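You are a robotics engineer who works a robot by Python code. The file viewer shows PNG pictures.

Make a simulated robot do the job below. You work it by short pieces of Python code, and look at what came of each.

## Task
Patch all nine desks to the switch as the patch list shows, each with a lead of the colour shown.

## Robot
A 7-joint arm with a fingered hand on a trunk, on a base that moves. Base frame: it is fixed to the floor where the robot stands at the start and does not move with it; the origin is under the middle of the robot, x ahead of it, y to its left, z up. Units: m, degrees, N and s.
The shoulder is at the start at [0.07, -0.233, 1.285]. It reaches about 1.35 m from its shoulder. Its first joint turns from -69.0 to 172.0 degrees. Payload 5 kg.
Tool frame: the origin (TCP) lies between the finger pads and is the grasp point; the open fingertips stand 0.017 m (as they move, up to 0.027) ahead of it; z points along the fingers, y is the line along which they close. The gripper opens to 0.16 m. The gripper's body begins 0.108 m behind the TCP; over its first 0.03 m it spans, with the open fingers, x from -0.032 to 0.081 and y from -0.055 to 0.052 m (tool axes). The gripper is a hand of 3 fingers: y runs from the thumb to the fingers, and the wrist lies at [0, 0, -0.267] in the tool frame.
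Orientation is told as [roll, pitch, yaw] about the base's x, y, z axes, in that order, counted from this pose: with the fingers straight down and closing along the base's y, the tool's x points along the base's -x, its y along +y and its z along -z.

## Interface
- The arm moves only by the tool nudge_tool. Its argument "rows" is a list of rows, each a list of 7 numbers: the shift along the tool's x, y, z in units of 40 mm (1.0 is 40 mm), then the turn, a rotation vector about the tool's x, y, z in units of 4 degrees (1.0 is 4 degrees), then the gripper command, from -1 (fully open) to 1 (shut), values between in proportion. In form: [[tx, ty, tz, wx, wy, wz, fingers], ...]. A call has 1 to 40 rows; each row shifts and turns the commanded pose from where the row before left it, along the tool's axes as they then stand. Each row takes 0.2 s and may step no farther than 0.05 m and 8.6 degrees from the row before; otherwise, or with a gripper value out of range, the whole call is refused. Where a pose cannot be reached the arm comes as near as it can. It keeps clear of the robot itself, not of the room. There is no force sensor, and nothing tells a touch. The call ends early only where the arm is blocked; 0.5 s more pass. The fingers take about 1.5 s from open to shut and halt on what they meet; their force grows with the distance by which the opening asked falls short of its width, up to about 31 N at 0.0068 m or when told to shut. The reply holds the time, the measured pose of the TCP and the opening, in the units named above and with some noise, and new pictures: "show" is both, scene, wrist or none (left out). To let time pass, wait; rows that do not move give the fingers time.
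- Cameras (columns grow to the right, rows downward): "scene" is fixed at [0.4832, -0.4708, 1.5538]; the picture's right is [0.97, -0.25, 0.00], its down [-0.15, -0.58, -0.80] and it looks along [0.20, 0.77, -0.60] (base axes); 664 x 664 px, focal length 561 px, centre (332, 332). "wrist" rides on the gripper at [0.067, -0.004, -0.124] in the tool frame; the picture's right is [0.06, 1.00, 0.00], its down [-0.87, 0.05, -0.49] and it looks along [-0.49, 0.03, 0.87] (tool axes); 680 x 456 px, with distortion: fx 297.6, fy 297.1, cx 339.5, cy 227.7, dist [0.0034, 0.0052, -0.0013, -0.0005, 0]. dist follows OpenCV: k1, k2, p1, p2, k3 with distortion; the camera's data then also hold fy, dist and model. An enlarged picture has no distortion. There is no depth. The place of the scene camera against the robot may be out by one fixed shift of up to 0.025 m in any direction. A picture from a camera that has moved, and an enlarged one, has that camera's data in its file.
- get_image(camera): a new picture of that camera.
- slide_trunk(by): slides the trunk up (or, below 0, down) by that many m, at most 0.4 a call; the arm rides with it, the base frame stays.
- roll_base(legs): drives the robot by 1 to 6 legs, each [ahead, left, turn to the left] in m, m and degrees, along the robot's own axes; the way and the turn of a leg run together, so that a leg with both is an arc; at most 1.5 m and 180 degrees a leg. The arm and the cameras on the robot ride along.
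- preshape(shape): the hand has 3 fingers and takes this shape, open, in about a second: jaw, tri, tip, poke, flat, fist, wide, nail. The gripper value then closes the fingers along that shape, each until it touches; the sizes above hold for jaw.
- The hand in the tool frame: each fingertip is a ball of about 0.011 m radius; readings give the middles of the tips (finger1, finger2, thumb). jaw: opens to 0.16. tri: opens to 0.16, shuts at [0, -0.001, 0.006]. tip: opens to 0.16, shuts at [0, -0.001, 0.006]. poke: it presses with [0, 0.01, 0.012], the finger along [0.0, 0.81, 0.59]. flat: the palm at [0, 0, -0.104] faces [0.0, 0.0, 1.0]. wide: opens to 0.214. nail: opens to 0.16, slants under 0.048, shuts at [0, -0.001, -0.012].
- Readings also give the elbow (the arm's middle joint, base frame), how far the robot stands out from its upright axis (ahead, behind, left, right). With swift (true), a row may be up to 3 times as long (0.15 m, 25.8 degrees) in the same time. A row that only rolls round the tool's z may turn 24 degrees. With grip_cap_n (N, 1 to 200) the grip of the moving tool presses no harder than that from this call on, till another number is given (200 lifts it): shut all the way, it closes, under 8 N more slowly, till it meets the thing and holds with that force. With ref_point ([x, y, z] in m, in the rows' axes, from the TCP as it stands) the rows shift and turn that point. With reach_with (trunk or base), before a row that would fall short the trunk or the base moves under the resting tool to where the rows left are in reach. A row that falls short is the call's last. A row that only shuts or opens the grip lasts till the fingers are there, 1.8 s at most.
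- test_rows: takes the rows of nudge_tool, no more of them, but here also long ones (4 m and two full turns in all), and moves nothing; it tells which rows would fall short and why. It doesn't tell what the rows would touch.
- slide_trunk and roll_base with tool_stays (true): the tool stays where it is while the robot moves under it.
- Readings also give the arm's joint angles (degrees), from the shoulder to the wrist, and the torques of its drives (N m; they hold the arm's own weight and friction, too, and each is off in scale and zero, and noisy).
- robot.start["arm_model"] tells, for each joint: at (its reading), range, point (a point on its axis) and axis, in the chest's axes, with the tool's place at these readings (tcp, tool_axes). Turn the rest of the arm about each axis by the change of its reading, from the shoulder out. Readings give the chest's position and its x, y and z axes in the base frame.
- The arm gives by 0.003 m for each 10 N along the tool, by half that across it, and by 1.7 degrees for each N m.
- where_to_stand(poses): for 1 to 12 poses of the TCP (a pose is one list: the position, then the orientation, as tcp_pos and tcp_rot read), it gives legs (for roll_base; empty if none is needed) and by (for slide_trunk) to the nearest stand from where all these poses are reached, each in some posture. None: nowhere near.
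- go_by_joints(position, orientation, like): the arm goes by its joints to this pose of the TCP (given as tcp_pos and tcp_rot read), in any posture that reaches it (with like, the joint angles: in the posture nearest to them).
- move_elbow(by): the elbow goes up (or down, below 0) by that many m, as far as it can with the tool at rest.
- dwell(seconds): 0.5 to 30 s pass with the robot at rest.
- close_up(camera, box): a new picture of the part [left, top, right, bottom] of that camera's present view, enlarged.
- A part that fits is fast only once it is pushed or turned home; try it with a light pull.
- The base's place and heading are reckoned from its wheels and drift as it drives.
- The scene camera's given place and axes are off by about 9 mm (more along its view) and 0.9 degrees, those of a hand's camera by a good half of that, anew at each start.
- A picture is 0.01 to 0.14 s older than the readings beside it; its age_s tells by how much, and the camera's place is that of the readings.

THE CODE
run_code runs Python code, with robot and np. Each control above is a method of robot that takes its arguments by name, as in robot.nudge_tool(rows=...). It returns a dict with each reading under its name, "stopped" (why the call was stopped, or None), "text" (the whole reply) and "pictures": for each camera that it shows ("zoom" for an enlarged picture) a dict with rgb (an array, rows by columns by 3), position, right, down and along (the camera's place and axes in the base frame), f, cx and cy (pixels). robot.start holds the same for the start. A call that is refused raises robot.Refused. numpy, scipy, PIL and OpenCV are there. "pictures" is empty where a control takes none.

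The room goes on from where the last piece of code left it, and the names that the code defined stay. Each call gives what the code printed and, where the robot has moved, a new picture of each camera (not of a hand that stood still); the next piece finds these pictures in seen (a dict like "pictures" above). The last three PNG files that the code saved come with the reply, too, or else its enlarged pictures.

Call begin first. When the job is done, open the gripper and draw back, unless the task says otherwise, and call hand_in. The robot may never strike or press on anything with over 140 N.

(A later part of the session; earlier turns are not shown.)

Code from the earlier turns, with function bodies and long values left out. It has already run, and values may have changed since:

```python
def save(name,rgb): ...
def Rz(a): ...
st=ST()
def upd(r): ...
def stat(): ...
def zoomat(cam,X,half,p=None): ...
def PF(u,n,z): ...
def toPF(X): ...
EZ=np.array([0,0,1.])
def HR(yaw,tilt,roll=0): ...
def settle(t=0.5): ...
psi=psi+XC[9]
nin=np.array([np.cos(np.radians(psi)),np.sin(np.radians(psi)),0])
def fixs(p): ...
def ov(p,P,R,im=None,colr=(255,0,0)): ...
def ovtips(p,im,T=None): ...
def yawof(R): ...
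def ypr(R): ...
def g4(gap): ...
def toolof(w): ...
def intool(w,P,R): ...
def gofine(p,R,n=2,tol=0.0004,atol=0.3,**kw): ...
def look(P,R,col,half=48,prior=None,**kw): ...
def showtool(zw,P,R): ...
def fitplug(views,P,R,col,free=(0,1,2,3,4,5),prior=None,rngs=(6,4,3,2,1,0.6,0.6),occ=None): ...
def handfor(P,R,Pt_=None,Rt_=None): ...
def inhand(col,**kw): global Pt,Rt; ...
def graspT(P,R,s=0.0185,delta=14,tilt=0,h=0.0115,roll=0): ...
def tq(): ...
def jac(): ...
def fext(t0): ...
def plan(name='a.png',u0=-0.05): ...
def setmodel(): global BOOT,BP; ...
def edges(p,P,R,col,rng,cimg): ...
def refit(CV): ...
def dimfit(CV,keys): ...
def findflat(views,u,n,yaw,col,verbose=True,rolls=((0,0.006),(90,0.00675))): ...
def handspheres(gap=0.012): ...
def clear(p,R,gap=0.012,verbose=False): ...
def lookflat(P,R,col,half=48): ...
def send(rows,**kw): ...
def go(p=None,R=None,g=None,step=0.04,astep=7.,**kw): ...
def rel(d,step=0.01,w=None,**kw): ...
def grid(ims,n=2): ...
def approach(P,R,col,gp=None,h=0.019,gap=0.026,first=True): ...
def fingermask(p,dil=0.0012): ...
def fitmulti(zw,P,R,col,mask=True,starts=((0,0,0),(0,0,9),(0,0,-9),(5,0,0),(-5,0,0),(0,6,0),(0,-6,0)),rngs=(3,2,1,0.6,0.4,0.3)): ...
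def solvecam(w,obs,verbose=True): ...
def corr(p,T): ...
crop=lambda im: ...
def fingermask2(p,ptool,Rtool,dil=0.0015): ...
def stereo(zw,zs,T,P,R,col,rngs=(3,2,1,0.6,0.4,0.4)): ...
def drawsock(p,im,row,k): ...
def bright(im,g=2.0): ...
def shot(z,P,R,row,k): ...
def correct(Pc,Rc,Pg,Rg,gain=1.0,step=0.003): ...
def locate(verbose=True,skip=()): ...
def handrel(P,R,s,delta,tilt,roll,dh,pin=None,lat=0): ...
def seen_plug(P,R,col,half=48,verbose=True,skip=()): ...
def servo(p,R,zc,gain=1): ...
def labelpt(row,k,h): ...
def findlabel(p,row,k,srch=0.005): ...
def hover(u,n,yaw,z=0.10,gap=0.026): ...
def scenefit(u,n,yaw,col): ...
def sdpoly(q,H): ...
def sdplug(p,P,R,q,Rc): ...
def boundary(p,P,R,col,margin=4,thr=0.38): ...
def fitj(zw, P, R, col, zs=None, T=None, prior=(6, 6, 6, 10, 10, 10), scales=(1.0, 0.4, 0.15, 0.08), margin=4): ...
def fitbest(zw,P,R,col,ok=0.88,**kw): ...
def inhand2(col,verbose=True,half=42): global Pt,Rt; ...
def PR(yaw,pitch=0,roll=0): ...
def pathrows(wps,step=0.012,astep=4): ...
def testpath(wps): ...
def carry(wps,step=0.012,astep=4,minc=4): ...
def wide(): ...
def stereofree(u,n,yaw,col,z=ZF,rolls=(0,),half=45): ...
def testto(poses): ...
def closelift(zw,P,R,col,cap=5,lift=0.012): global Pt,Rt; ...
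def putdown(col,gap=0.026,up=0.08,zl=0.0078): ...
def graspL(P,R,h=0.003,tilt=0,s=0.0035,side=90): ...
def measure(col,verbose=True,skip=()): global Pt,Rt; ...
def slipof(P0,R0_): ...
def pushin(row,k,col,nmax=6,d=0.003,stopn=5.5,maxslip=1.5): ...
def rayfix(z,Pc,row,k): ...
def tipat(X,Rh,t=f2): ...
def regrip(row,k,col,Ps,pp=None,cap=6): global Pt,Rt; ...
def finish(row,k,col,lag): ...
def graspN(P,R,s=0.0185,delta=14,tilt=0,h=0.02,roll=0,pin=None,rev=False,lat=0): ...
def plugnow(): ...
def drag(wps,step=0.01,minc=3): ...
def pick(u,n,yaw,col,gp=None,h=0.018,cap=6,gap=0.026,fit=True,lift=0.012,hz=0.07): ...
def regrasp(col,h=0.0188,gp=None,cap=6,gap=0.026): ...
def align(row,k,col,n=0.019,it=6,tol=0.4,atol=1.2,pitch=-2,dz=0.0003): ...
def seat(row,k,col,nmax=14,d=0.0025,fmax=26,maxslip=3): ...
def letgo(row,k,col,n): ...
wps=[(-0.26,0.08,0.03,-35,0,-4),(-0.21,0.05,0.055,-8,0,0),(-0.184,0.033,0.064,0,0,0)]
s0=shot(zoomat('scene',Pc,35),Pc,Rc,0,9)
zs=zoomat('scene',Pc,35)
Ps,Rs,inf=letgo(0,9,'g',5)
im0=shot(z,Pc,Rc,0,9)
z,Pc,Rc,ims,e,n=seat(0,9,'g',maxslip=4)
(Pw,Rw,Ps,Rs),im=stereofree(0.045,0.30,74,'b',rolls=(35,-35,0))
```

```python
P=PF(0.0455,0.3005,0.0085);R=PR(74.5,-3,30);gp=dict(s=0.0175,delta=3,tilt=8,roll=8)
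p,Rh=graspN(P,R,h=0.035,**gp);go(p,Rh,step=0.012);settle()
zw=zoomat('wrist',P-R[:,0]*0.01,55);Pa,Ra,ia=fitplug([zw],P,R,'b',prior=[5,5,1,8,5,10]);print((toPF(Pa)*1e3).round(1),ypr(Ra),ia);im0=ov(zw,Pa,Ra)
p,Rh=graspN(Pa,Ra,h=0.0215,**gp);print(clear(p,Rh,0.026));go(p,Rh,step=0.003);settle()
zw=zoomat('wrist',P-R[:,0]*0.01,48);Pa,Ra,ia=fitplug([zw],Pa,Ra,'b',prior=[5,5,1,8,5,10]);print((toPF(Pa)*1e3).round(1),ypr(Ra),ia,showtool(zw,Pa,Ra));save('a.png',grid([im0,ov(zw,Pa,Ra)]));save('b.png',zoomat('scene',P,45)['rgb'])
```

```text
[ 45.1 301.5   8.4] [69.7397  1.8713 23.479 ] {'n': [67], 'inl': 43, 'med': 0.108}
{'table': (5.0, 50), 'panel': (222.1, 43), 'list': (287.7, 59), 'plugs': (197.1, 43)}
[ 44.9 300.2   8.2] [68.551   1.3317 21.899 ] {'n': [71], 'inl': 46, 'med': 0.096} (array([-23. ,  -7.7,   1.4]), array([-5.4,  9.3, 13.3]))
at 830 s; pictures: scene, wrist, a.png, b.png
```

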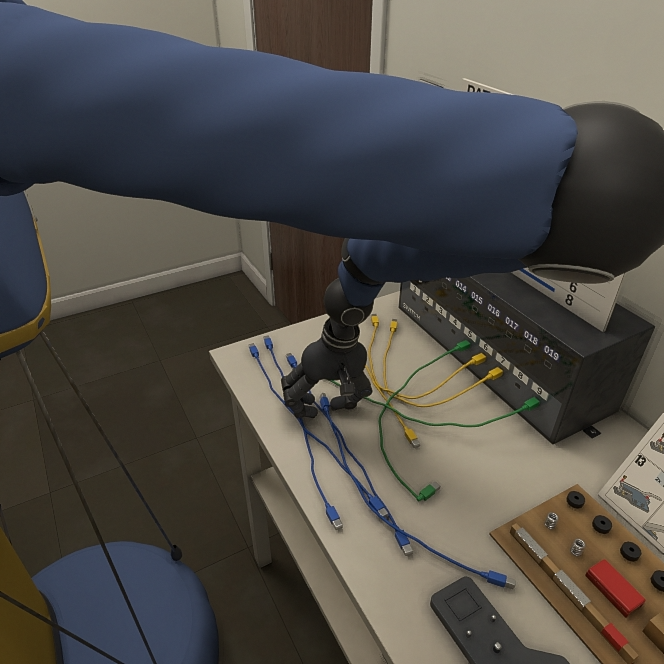

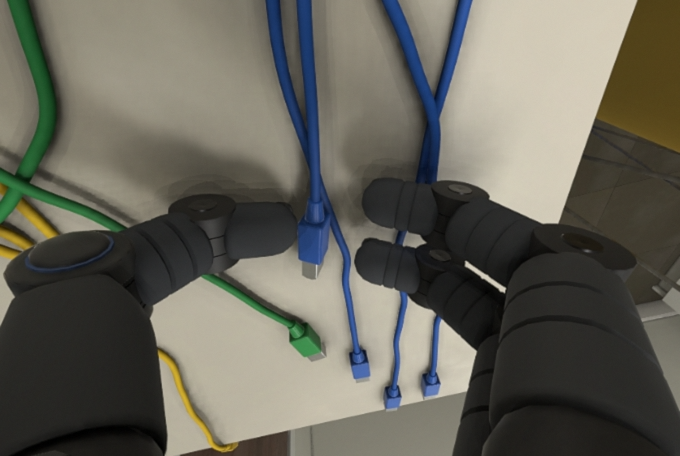

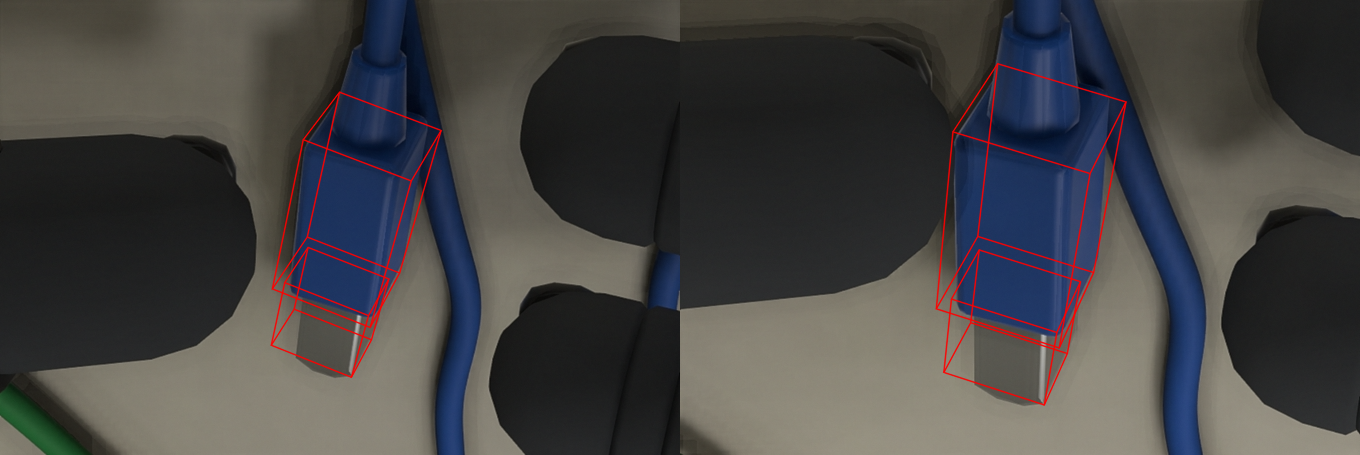

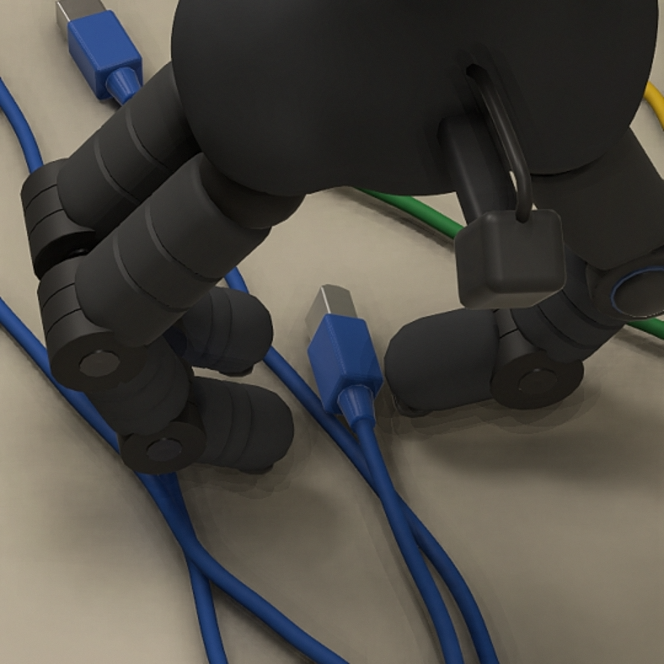

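```python
rel(EZ*0.012,step=0.006);P=PF(0.0455,0.3005,0.0085);R=PR(74.5,0,0)
gp=dict(s=0.0195,delta=0,tilt=0,roll=-3)
p,Rh=graspN(P,R,h=0.035,lat=0.0,**gp);go(p,Rh,g=g4(0.04),step=0.008);settle()
p,Rh=graspN(P,R,h=0.0215,lat=0.0,**gp);print(clear(p,Rh,0.04));go(p,Rh,step=0.004);settle()
ims=[zoomat('wrist',P-R[:,0]*0.01,80)['rgb']]
for d in(0.016,0.005,0.005):
    rel(-R[:,1]*d,step=0.003);settle();ims.append(zoomat('wrist',P-R[:,0]*0.01-R[:,1]*0.005,80)['rgb'])
save('a.png',grid(ims))
```

```text
{'table': (6.9, 16), 'panel': (220.7, 43), 'list': (294.0, 43), 'plugs': (195.8, 43)}
at 838 s; pictures: scene, wrist, a.png
```

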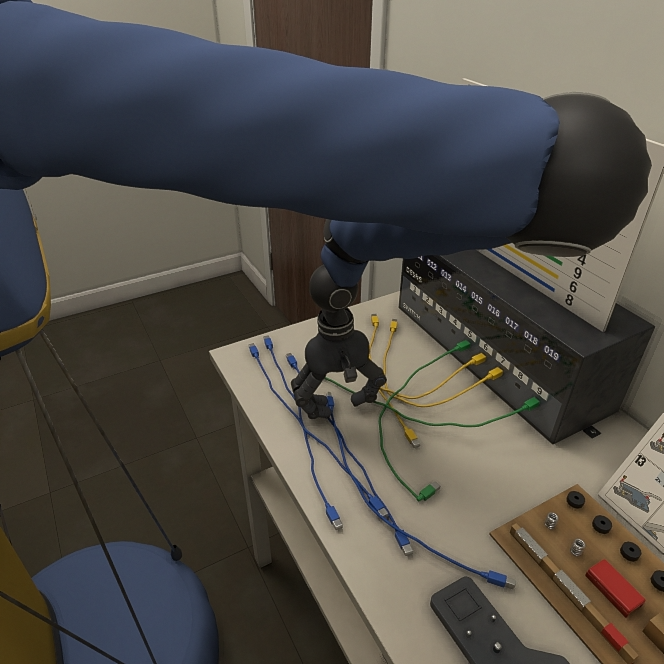

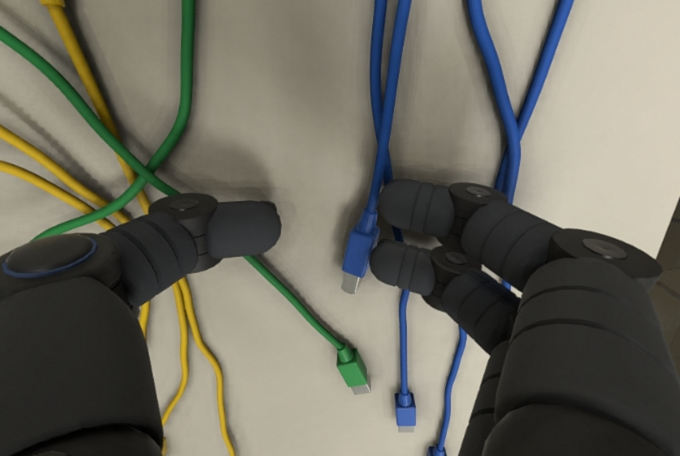

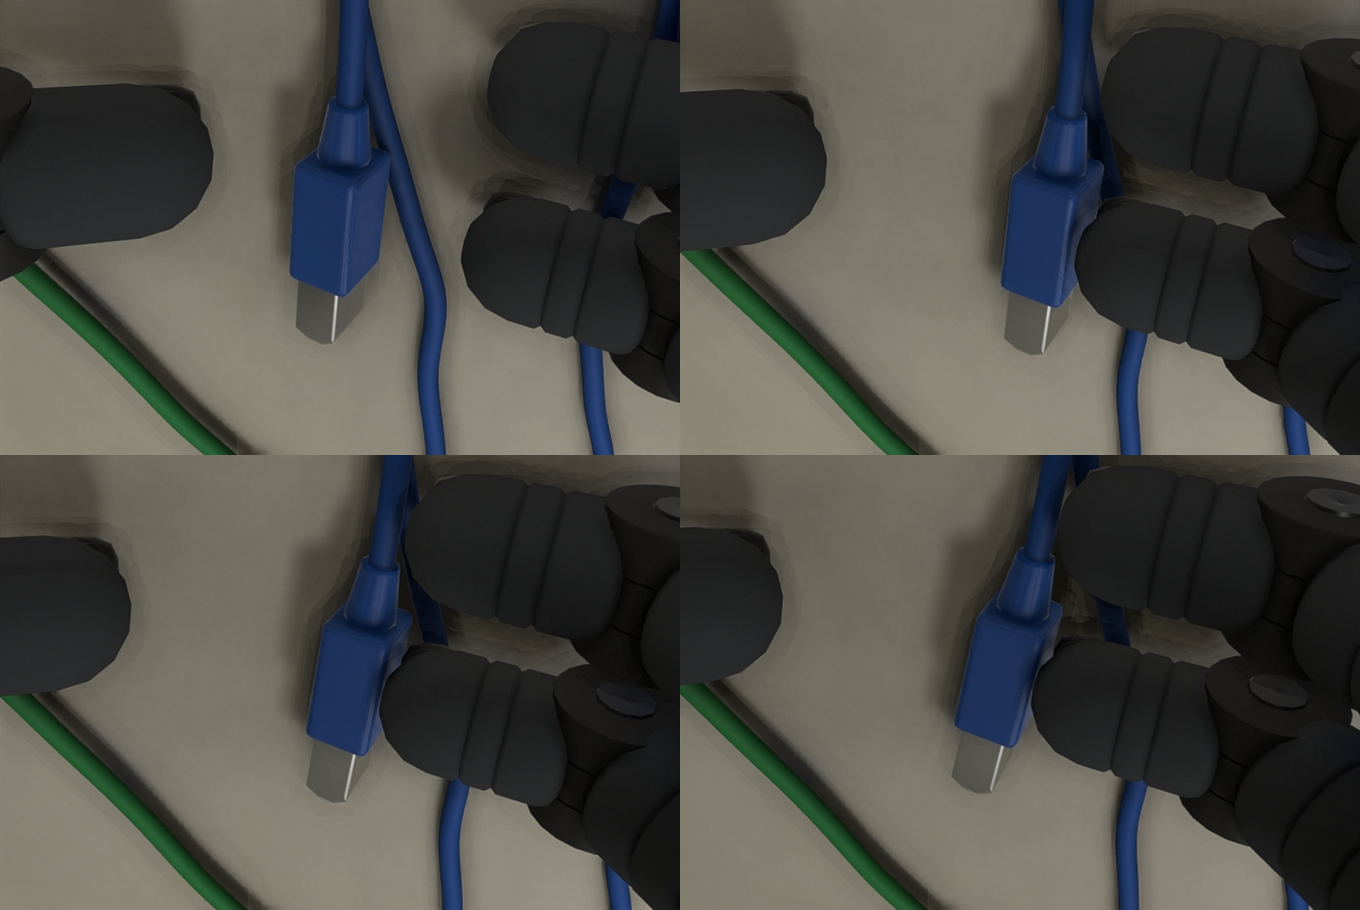

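```python
rel(R[:,1]*0.002+EZ*0.005,step=0.003);settle();ims=[]
for d in(0.005,0.003,0.003,0.003):
    rel(-R[:,1]*d,step=0.003);settle();ims.append(zoomat('wrist',P-R[:,0]*0.01-R[:,1]*0.015,80)['rgb'])
save('a.png',grid(ims))
```

```text
at 844 s; pictures: scene, wrist, a.png
```

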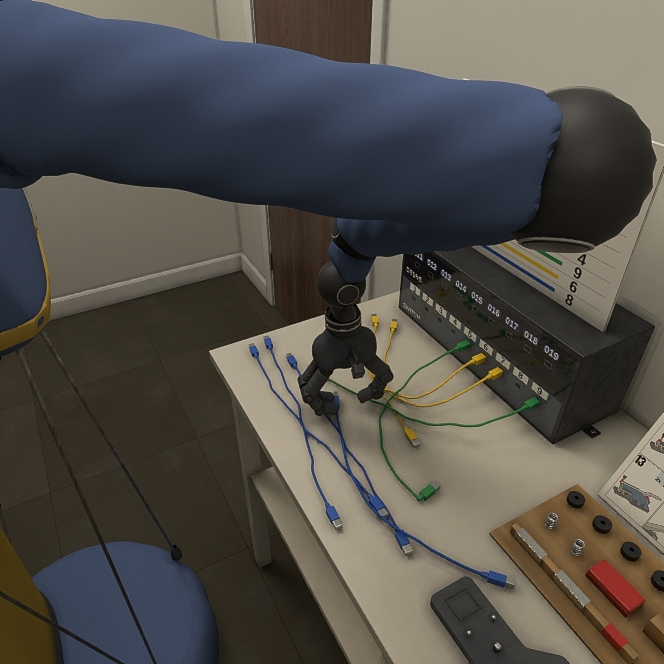

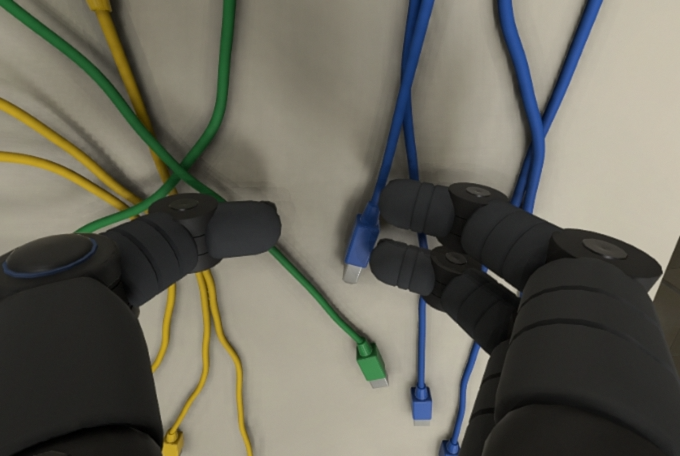

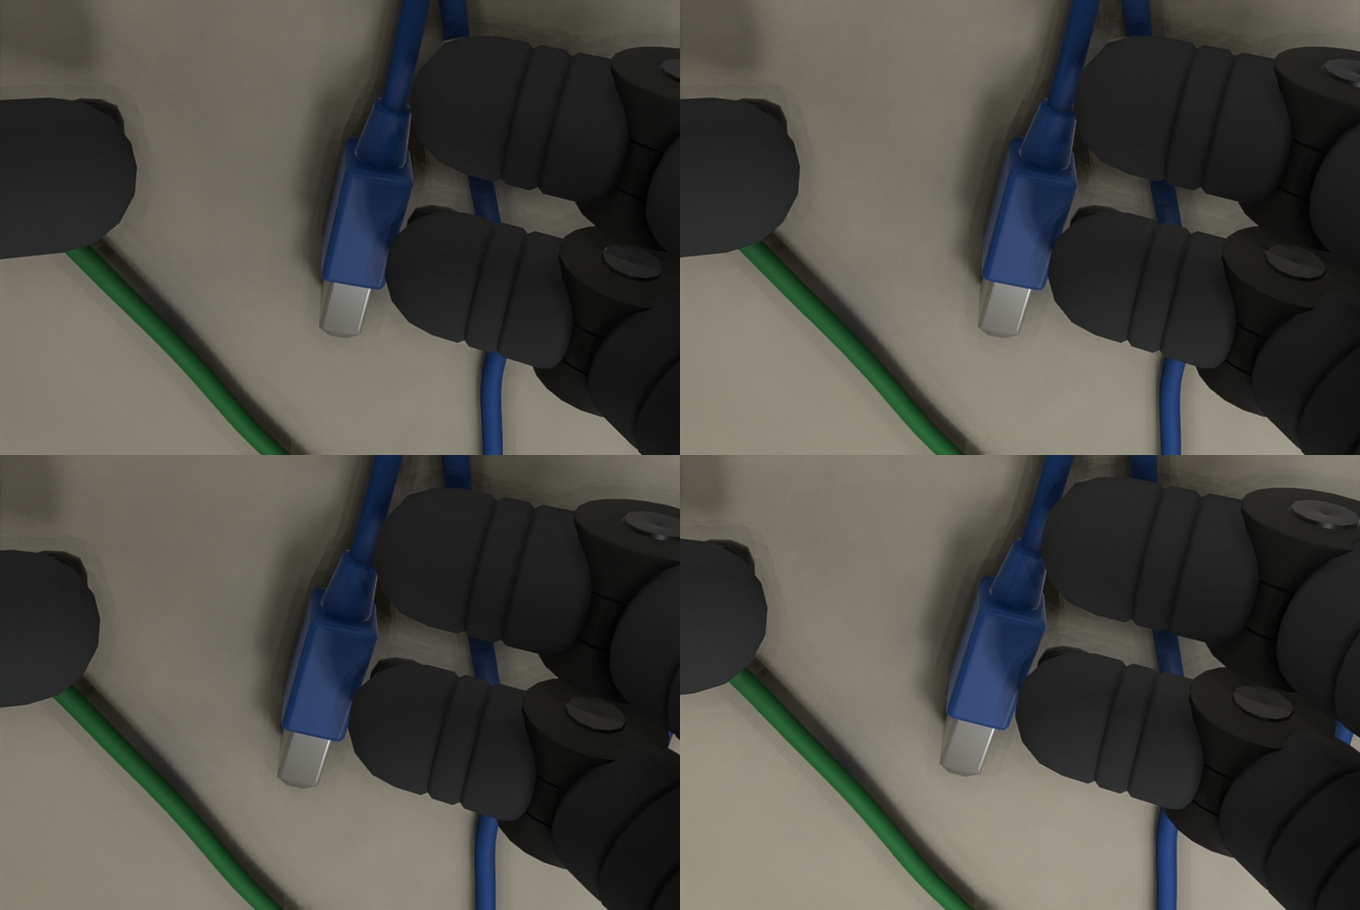

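```python
rel(R[:,1]*0.004+EZ*0.02,step=0.006);settle()
P0=PF(0.039,0.277,0.00675);zw=zoomat('wrist',P0-R[:,0]*0.01,70);o=findflat([zw],0.039,0.277,66,'b');P1,R1,_=o[1]
gp=dict(s=0.0182,delta=5,tilt=11,roll=5)
p,Rh=graspN(P1,R1,h=0.032,**gp);go(p,Rh,g=g4(0.024),step=0.008);settle()
zw=zoomat('wrist',P1-R1[:,0]*0.01,55);q=toPF(P1);o=findflat([zw],q[0],q[1],yawof(R1),'b');P1,R1,_=o[1]
p,Rh=graspN(P1,R1,h=0.0195,**gp);print(clear(p,Rh,0.024));go(p,Rh,step=0.003);settle()
zw=zoomat('wrist',P1-R1[:,0]*0.01,48);q=toPF(P1);o=findflat([zw],q[0],q[1],yawof(R1),'b');P1,R1,_=o[1];print(showtool(zw,P1,R1))
save('a.png',ov(zw,P1,R1))
```

```text
roll 0 [ 40.8 280.3   6. ] 68.5 {'n': [73], 'inl': 31, 'med': 0.154}
 roll 90 [ 38.9 278.4   6.8] 64.1 {'n': [89], 'inl': 78, 'med': 0.047}
 roll 0 [ 39.3 280.3   6. ] 67.7 {'n': [71], 'inl': 31, 'med': 0.159}
 roll 90 [ 37.2 279.    6.8] 63.9 {'n': [81], 'inl': 72, 'med': 0.038}
{'table': (3.7, 15), 'panel': (207.8, 43), 'list': (282.8, 52), 'plugs': (183.2, 43)}
 roll 0 [ 42.1 279.1   6. ] 66.4 {'n': [65], 'inl': 36, 'med': 0.124}
 roll 90 [ 39.8 278.1   6.8] 64.2 {'n': [85], 'inl': 64, 'med': 0.052}
(array([-24.2,  -4.2,   4.4]), array([-5.7, 11.4, 84.7]))
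at 849 s; pictures: scene, wrist, a.png
```

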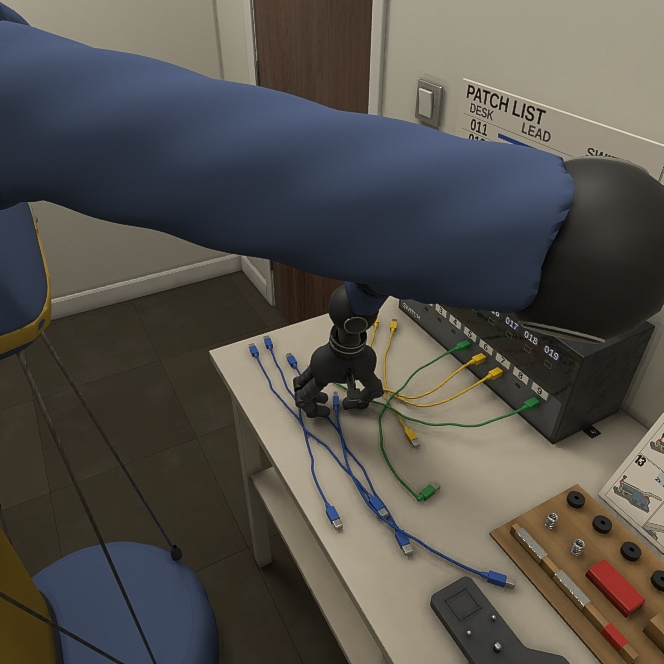

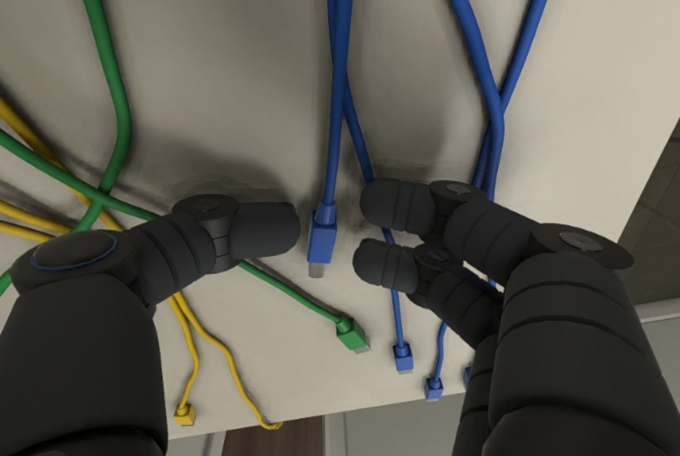

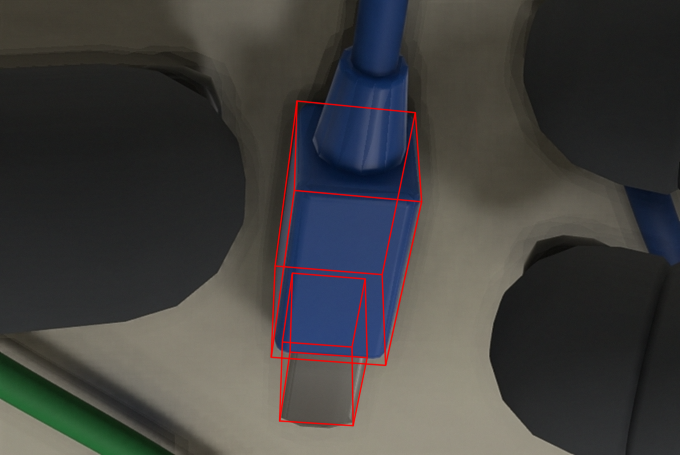

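```python
F=Rz(psi+yawof(R1));rel(-F[:,1]*0.0025+F[:,0]*0.0012);settle()
zw=zoomat('wrist',P1-R1[:,0]*0.01,48);q=toPF(P1);o=findflat([zw],q[0],q[1],yawof(R1),'b',rolls=((90,0.00675),));P1,R1,_=o[0]
ims,inf=closelift(zw,P1,R1,'b',cap=7);save('a.png',grid(ims));stat()
```

```text
roll 90 [ 37.7 279.6   6.8] 63.9 {'n': [80], 'inl': 64, 'med': 0.045}
inhand [-23.8  -3.    4.2] [-6.   7.3 81.6] {'inl': 77, 'n': [97, 0], 'med': 0.031, 'frac': 0.86, 'cost': 1.9} [[0.0147, 0.0101, -0.012], [-0.0153, 0.012, -0.0114], [0.0003, -0.0156, -0.0129]]
inhand [-22.4  -2.2   5.1] [-4.4 13.  76.4] {'inl': 72, 'n': [86, 0], 'med': 0.03, 'frac': 0.88, 'cost': 1.79} [[0.0147, 0.0101, -0.012], [-0.0147, 0.0121, -0.0103], [0.0, -0.0151, -0.013]]
t 854.3 pos [0.6675, 0.25, 0.8161] rot [4.2, -11.6, 84.0] gap 0.0036 err [-0.4  1.9 -1.6] [ 0.22  0.16 -0.03] q [82.2, 42.2, -120.0, 116.9, -48.1, -16.4, -3.3] chest [0.089, 0.2454, 1.456]
at 854 s; pictures: scene, wrist, a.png
```

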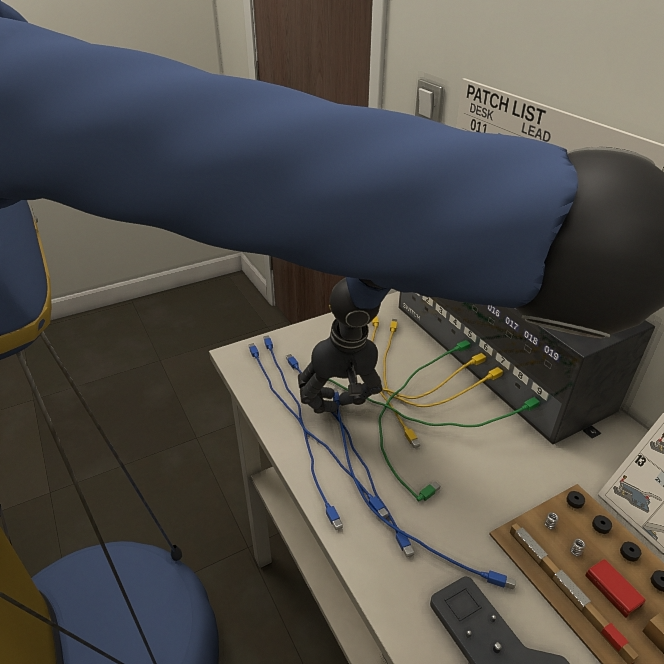

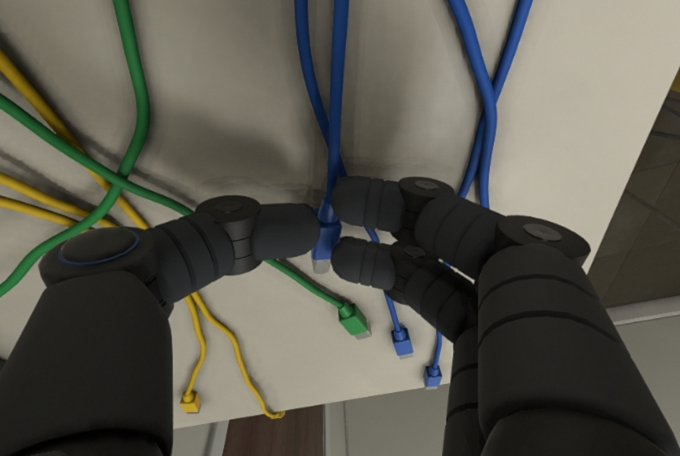

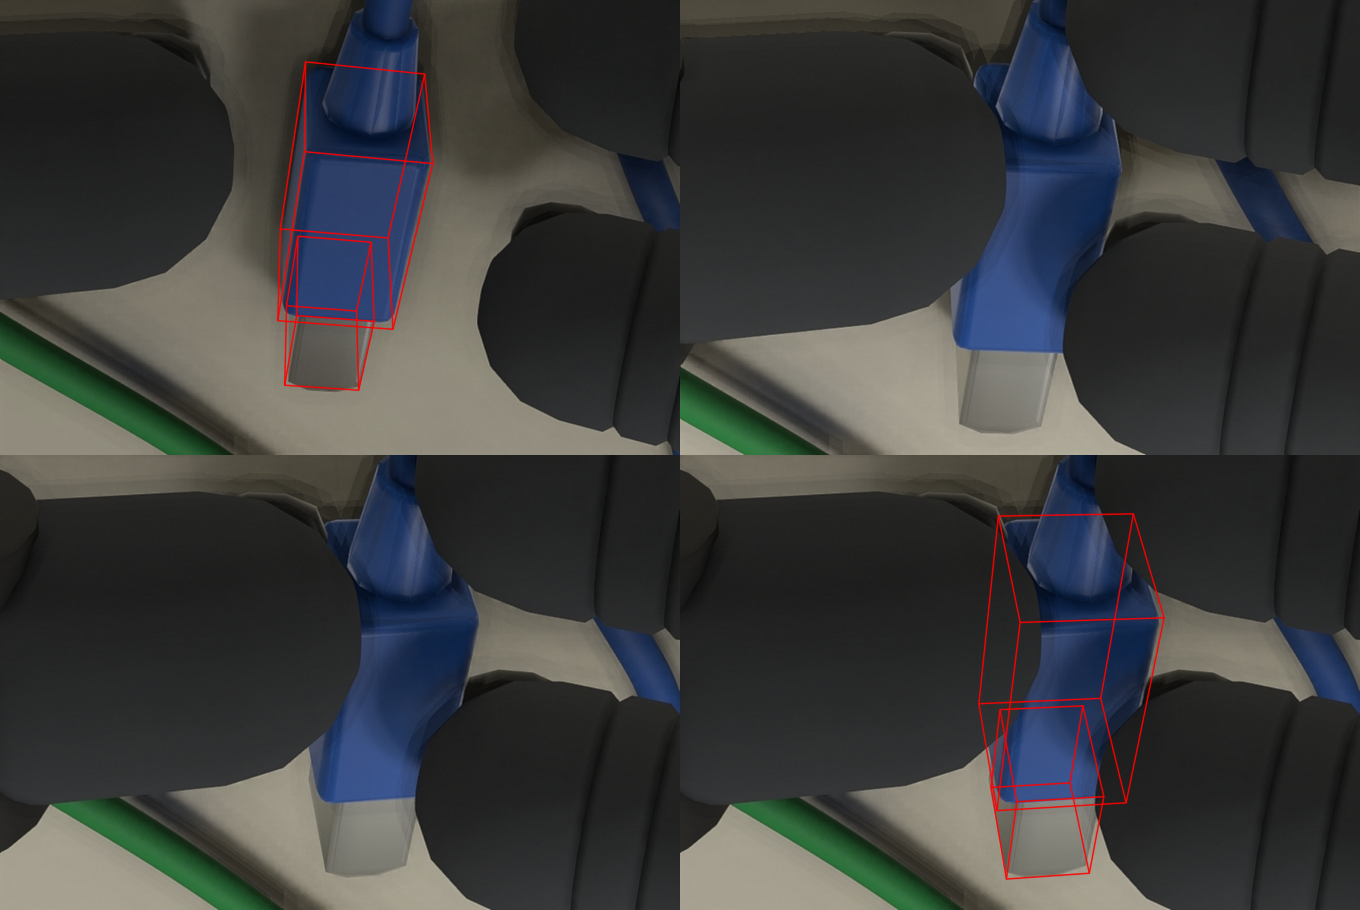

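```python
print(toPF(plugnow()[0]),ypr(plugnow()[1]))
drag([(0.05,0.27,0.032,70),(0.09,0.245,0.034,72)]);inhand2('b');upd(robot.move_elbow(by=0.12));a=wide()
drag([(0.13,0.215,0.03,72)]);inhand2('b');save('a.png',grid([a,wide()]));plan('b.png',0)
```

```text
[0.0393 0.2766 0.0156] [65.6421  1.7153 81.3963]
inhand [-22.3  -2.1   4.9] [-4.6 12.9 77.7] {'inl': 65, 'n': [88, 0], 'med': 0.066, 'frac': 0.8, 'cost': 2.66} [[0.0147, 0.0101, -0.012], [-0.0147, 0.0121, -0.0103], [0.0, -0.0151, -0.013]]
inhand [-21.9  -2.3   4.5] [-5.  13.7 76.4] {'inl': 70, 'n': [90, 0], 'med': 0.044, 'frac': 0.83, 'cost': 2.33} [[0.0147, 0.0101, -0.012], [-0.0147, 0.0121, -0.0103], [0.0, -0.0151, -0.013]]
at 860 s; pictures: scene, wrist, a.png, b.png
```

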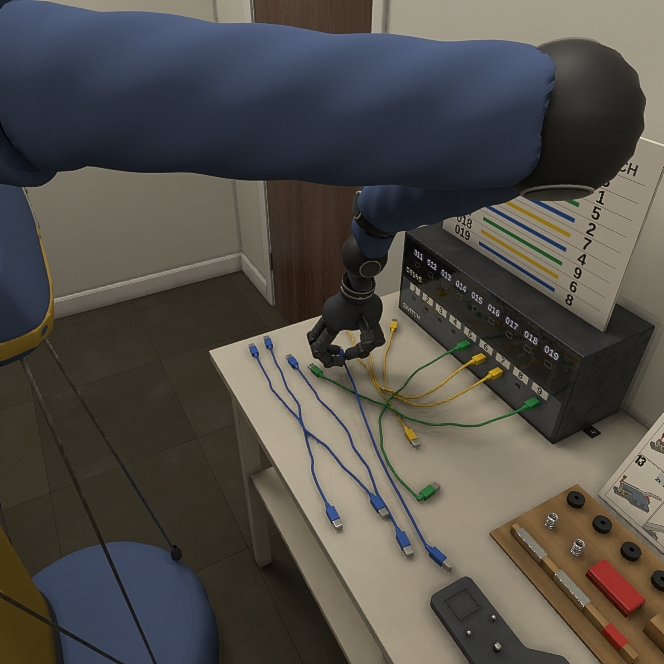

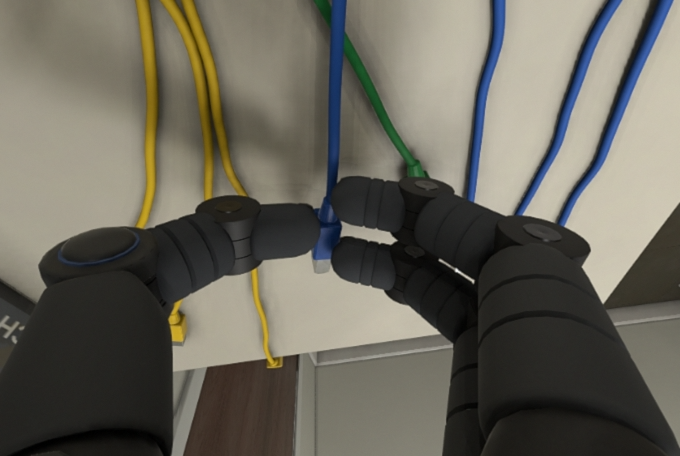

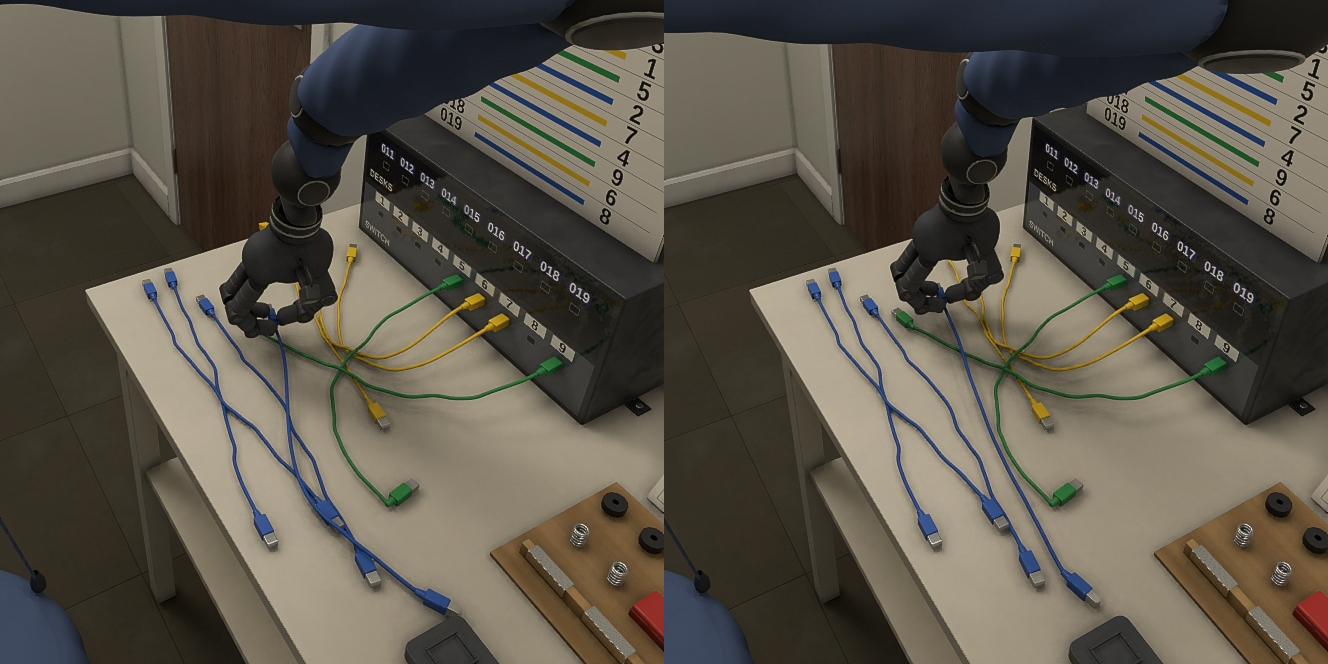

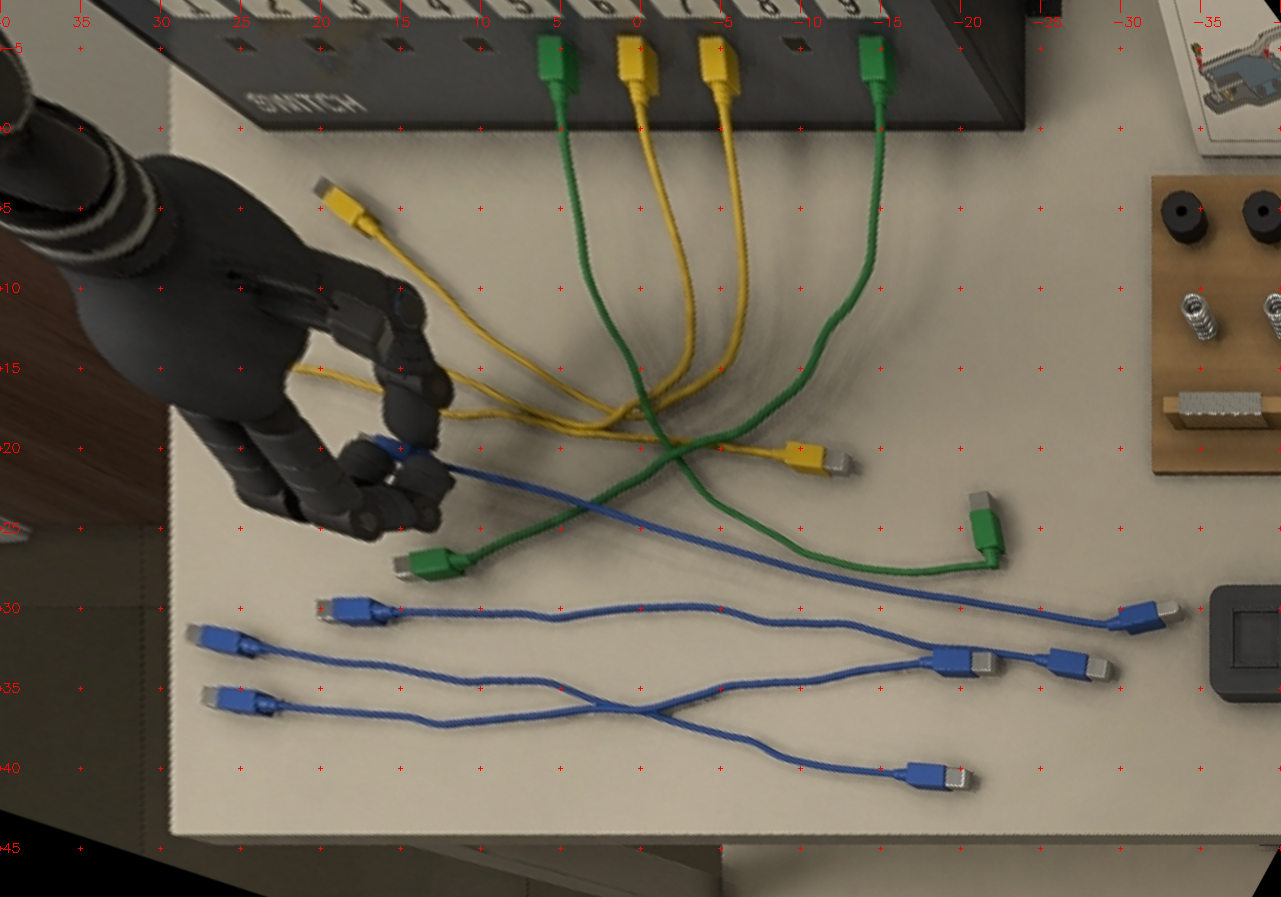

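```python
zs=zoomat('scene',PF(-0.305,0.315,0.006),45);o=findflat([zs],-0.325,0.305,-78,'b');save('a.png',grid([ov(zs,*o[0][:2]),ov(zs,*o[1][:2])]))
```

```text
roll 0 [-325.8  303.8    6. ] -77.3 {'n': [112], 'inl': 68, 'med': 0.077}
 roll 90 [-326.4  304.4    6.8] -77.7 {'n': [110], 'inl': 104, 'med': 0.041}
at 860 s; pictures: a.png
```

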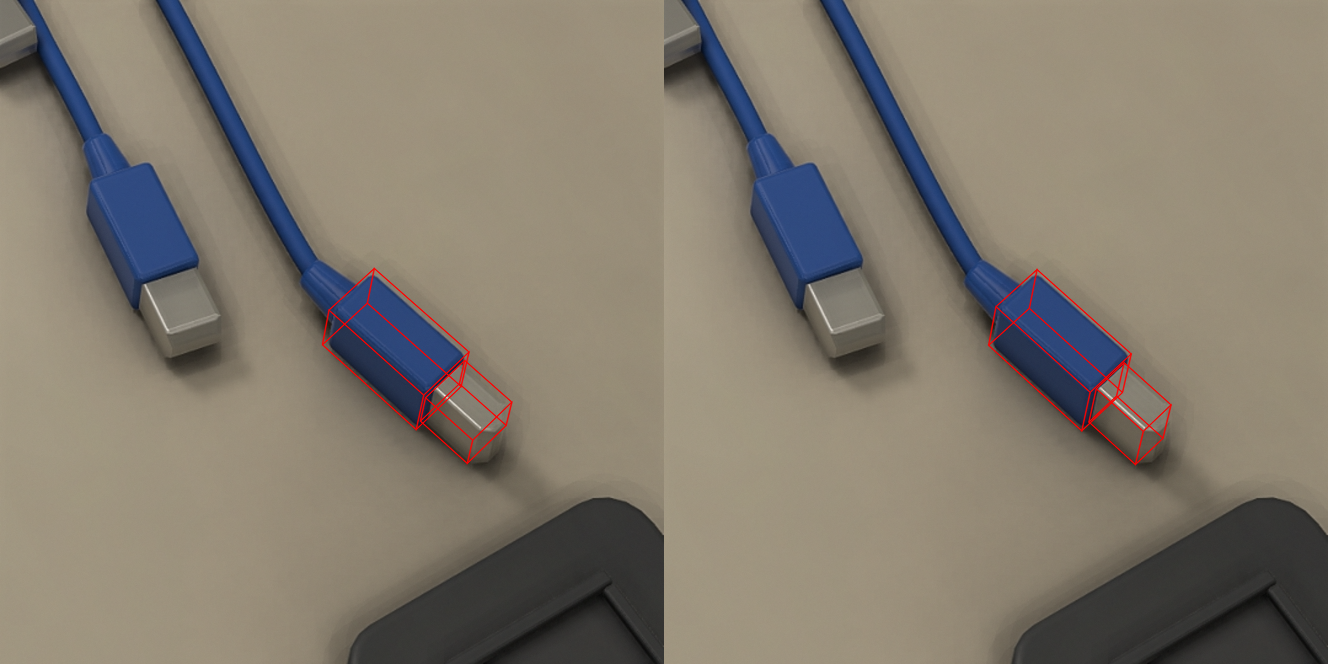

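```python
P,R=plugnow();e=ypr(R);print(e)
wps=[(0.125,0.217,0.05,74,-e[1],65),(0.122,0.218,0.072,74,-e[1],35),(0.122,0.218,0.072,74,-e[1],10)]
print(testpath(wps));carry(wps,step=0.008,minc=12);inhand2('b');stat();print(st.r['elbow'])
zs=zoomat('scene',PF(-0.305,0.315,0.006),45);o=findflat([zs],-0.325,0.305,-78,'b');save('a.png',zs['rgb'])
```

```text
[71.46    2.6865 81.6919]
('would fall short: row 7, 8 (row 7: joint 3, 5 at its end (1 is at the shoulder); short by 0.002 m and 9.0 degrees; another posture of the arm reaches the last pose; with reach_with the robot looks for a place from which the rows are in reach)', 20.7)
Traceback (most recent call last):
  File "code128", line 3, in <module>
    print(testpath(wps));carry(wps,step=0.008,minc=12);inhand2('b');stat();print(st.r['elbow'])
                         ~~~~~^^^^^^^^^^^^^^^^^^^^^^^^
  File "code59", line 34, in carry
    tx,mc=testpath(wps);assert tx.startswith('every') and mc>minc,(tx,mc)
                               ^^^^^^^^^^^^^^^^^^^^^^^^^^^^^^^^^^
AssertionError: ('would fall short: row 7, 8 (row 7: joint 3, 5 at its end (1 is at the shoulder); short by 0.002 m and 9.0 degrees; another posture of the arm reaches the last pose; with reach_with the robot looks for a place from which the rows are in reach)', 20.7)
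at 860 s; pictures: scene, wrist
```

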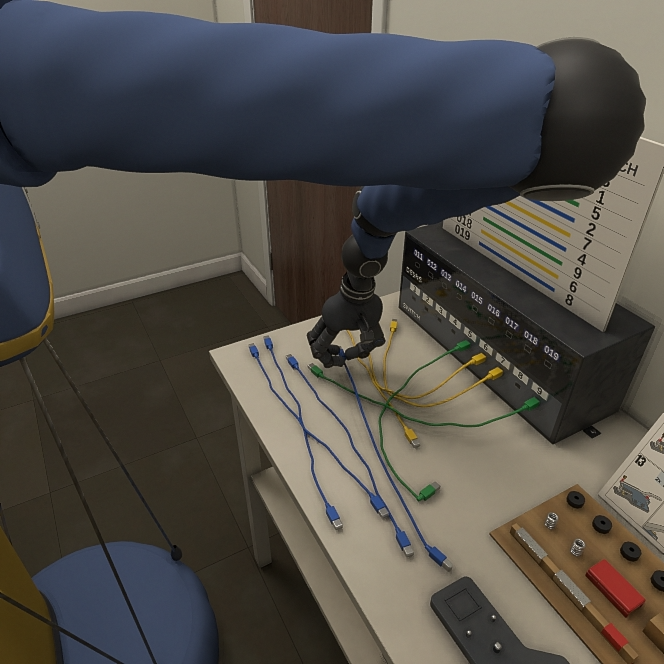

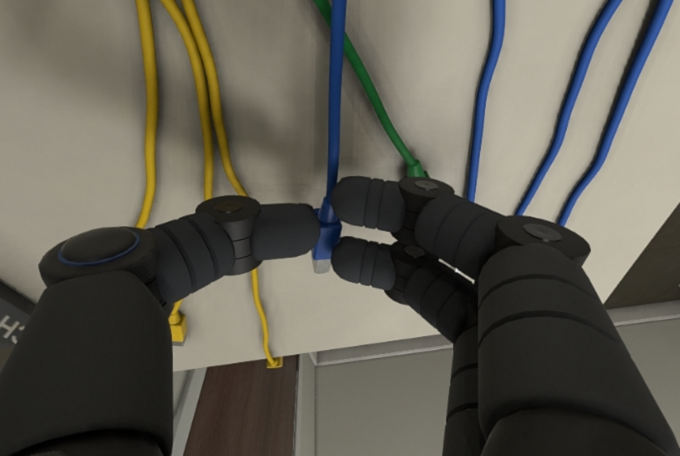

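```python
for yw in(74,55,95):
  for pit in(0,12):
    for ro in(40,30,20,10):
        wps=[(0.125,0.217,0.05,74,-e[1],65),(0.122,0.218,0.072,yw,pit,ro)]
        t=testpath(wps);print(yw,pit,ro,t[0][:70],t[1])
        if not t[0].startswith('every'): break
```

```text
74 0 40 every row is in reach 30.2
74 0 30 every row is in reach 30.2
74 0 20 every row is in reach 30.2
74 0 10 every row is in reach 18.9
74 12 40 every row is in reach 30.2
74 12 30 every row is in reach 30.2
74 12 20 would fall short: row 6 (row 6: joint 3 at its end (1 is at the should 20.9
55 0 40 every row is in reach 30.2
55 0 30 every row is in reach 30.2
55 0 20 would fall short: row 7 (row 7: joint 3, 5 at its end (1 is at the sho 30.2
55 12 40 every row is in reach 30.2
55 12 30 would fall short: row 6 (row 6: joint 3, 5 at its end (1 is at the sho 30.2
95 0 40 every row is in reach 30.2
95 0 30 every row is in reach 30.2
95 0 20 every row is in reach 30.2
95 0 10 every row is in reach 18.9
95 12 40 every row is in reach 30.2
95 12 30 every row is in reach 30.2
95 12 20 every row is in reach 20.9
95 12 10 every row is in reach 8.1
at 860 s; pictures: scene, wrist
```

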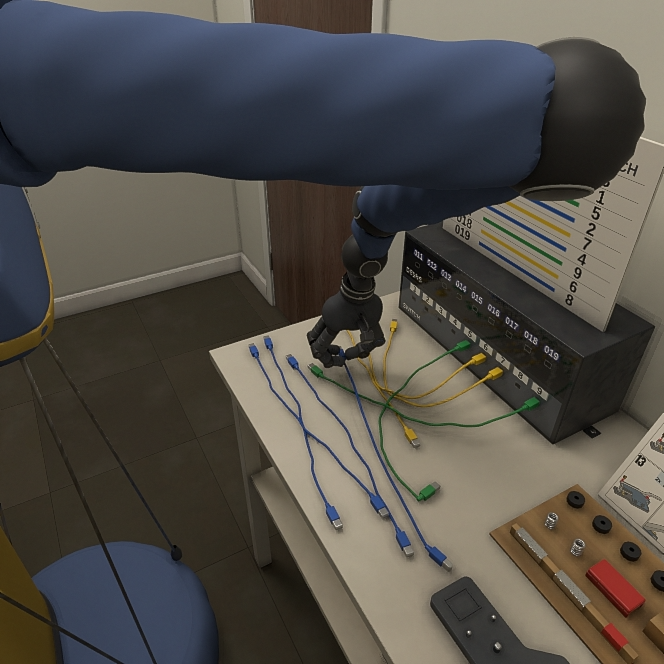

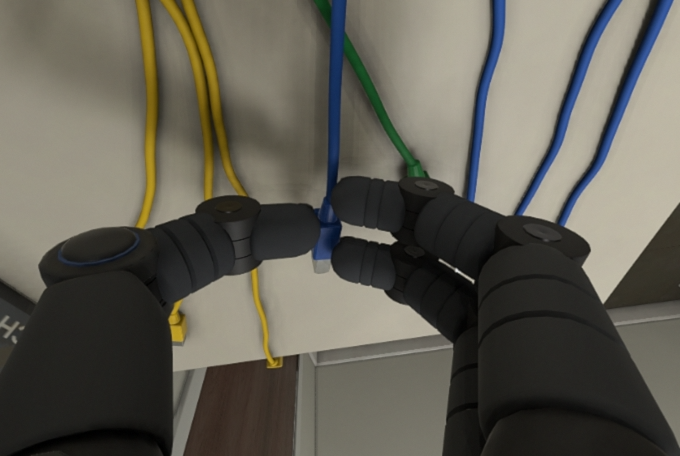

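```python
carry([(0.125,0.217,0.05,78,0,65),(0.122,0.218,0.072,85,0,35)],step=0.008,minc=12);inhand2('b');stat();print(st.r['elbow']);a=zoomat('scene',PF(-0.305,0.315,0.006),45)['rgb']
carry([(0.122,0.218,0.072,85,0,10)],step=0.008,minc=12);inhand2('b');stat();print(st.r['elbow'])
zs=zoomat('scene',PF(-0.305,0.315,0.006),45);o=findflat([zs],-0.325,0.305,-78,'b');save('a.png',grid([a,zs['rgb']]))
```

```text
inhand [-23.7  -2.3   6.4] [-5.1  8.3 73.3] {'inl': 62, 'n': [88, 0], 'med': 0.034, 'frac': 0.86, 'cost': 1.76} [[0.0147, 0.0101, -0.012], [-0.0147, 0.0121, -0.0103], [0.0, -0.0151, -0.013]]
t 864.0 pos [0.7093, 0.3448, 0.871] rot [-43.0, -7.0, 113.1] gap 0.0033 err [-1.7 -1.   0.1] [ 0.18 -0.16  0.12] q [80.8, 35.4, -128.9, 126.6, -14.5, -67.2, -45.6] chest [0.0901, 0.2462, 1.4493]
[0.7321, -0.1356, 1.3505]
inhand [-23.2  -2.1   5.8] [-4.1 14.2 74.8] {'inl': 80, 'n': [90, 0], 'med': 0.023, 'frac': 0.91, 'cost': 1.47} [[0.0147, 0.0101, -0.012], [-0.0147, 0.0121, -0.0103], [0.0, -0.0151, -0.013]]
t 871.1 pos [0.7079, 0.3447, 0.8729] rot [-63.2, 1.0, 109.7] gap 0.0032 err [-0.6  1.4 -0.2] [-0.24  0.37 -0.06] q [20.3, 34.1, -83.2, 121.2, 73.9, -49.9, -173.4] chest [0.0871, 0.247, 1.4496]
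[0.4475, -0.1916, 0.9944]
 roll 0 [-321.9  305.3    6. ] -76.0 {'n': [113], 'inl': 68, 'med': 0.082}
 roll 90 [-322.4  305.9    6.8] -76.5 {'n': [109], 'inl': 103, 'med': 0.048}
at 871 s; pictures: scene, wrist, a.png
```

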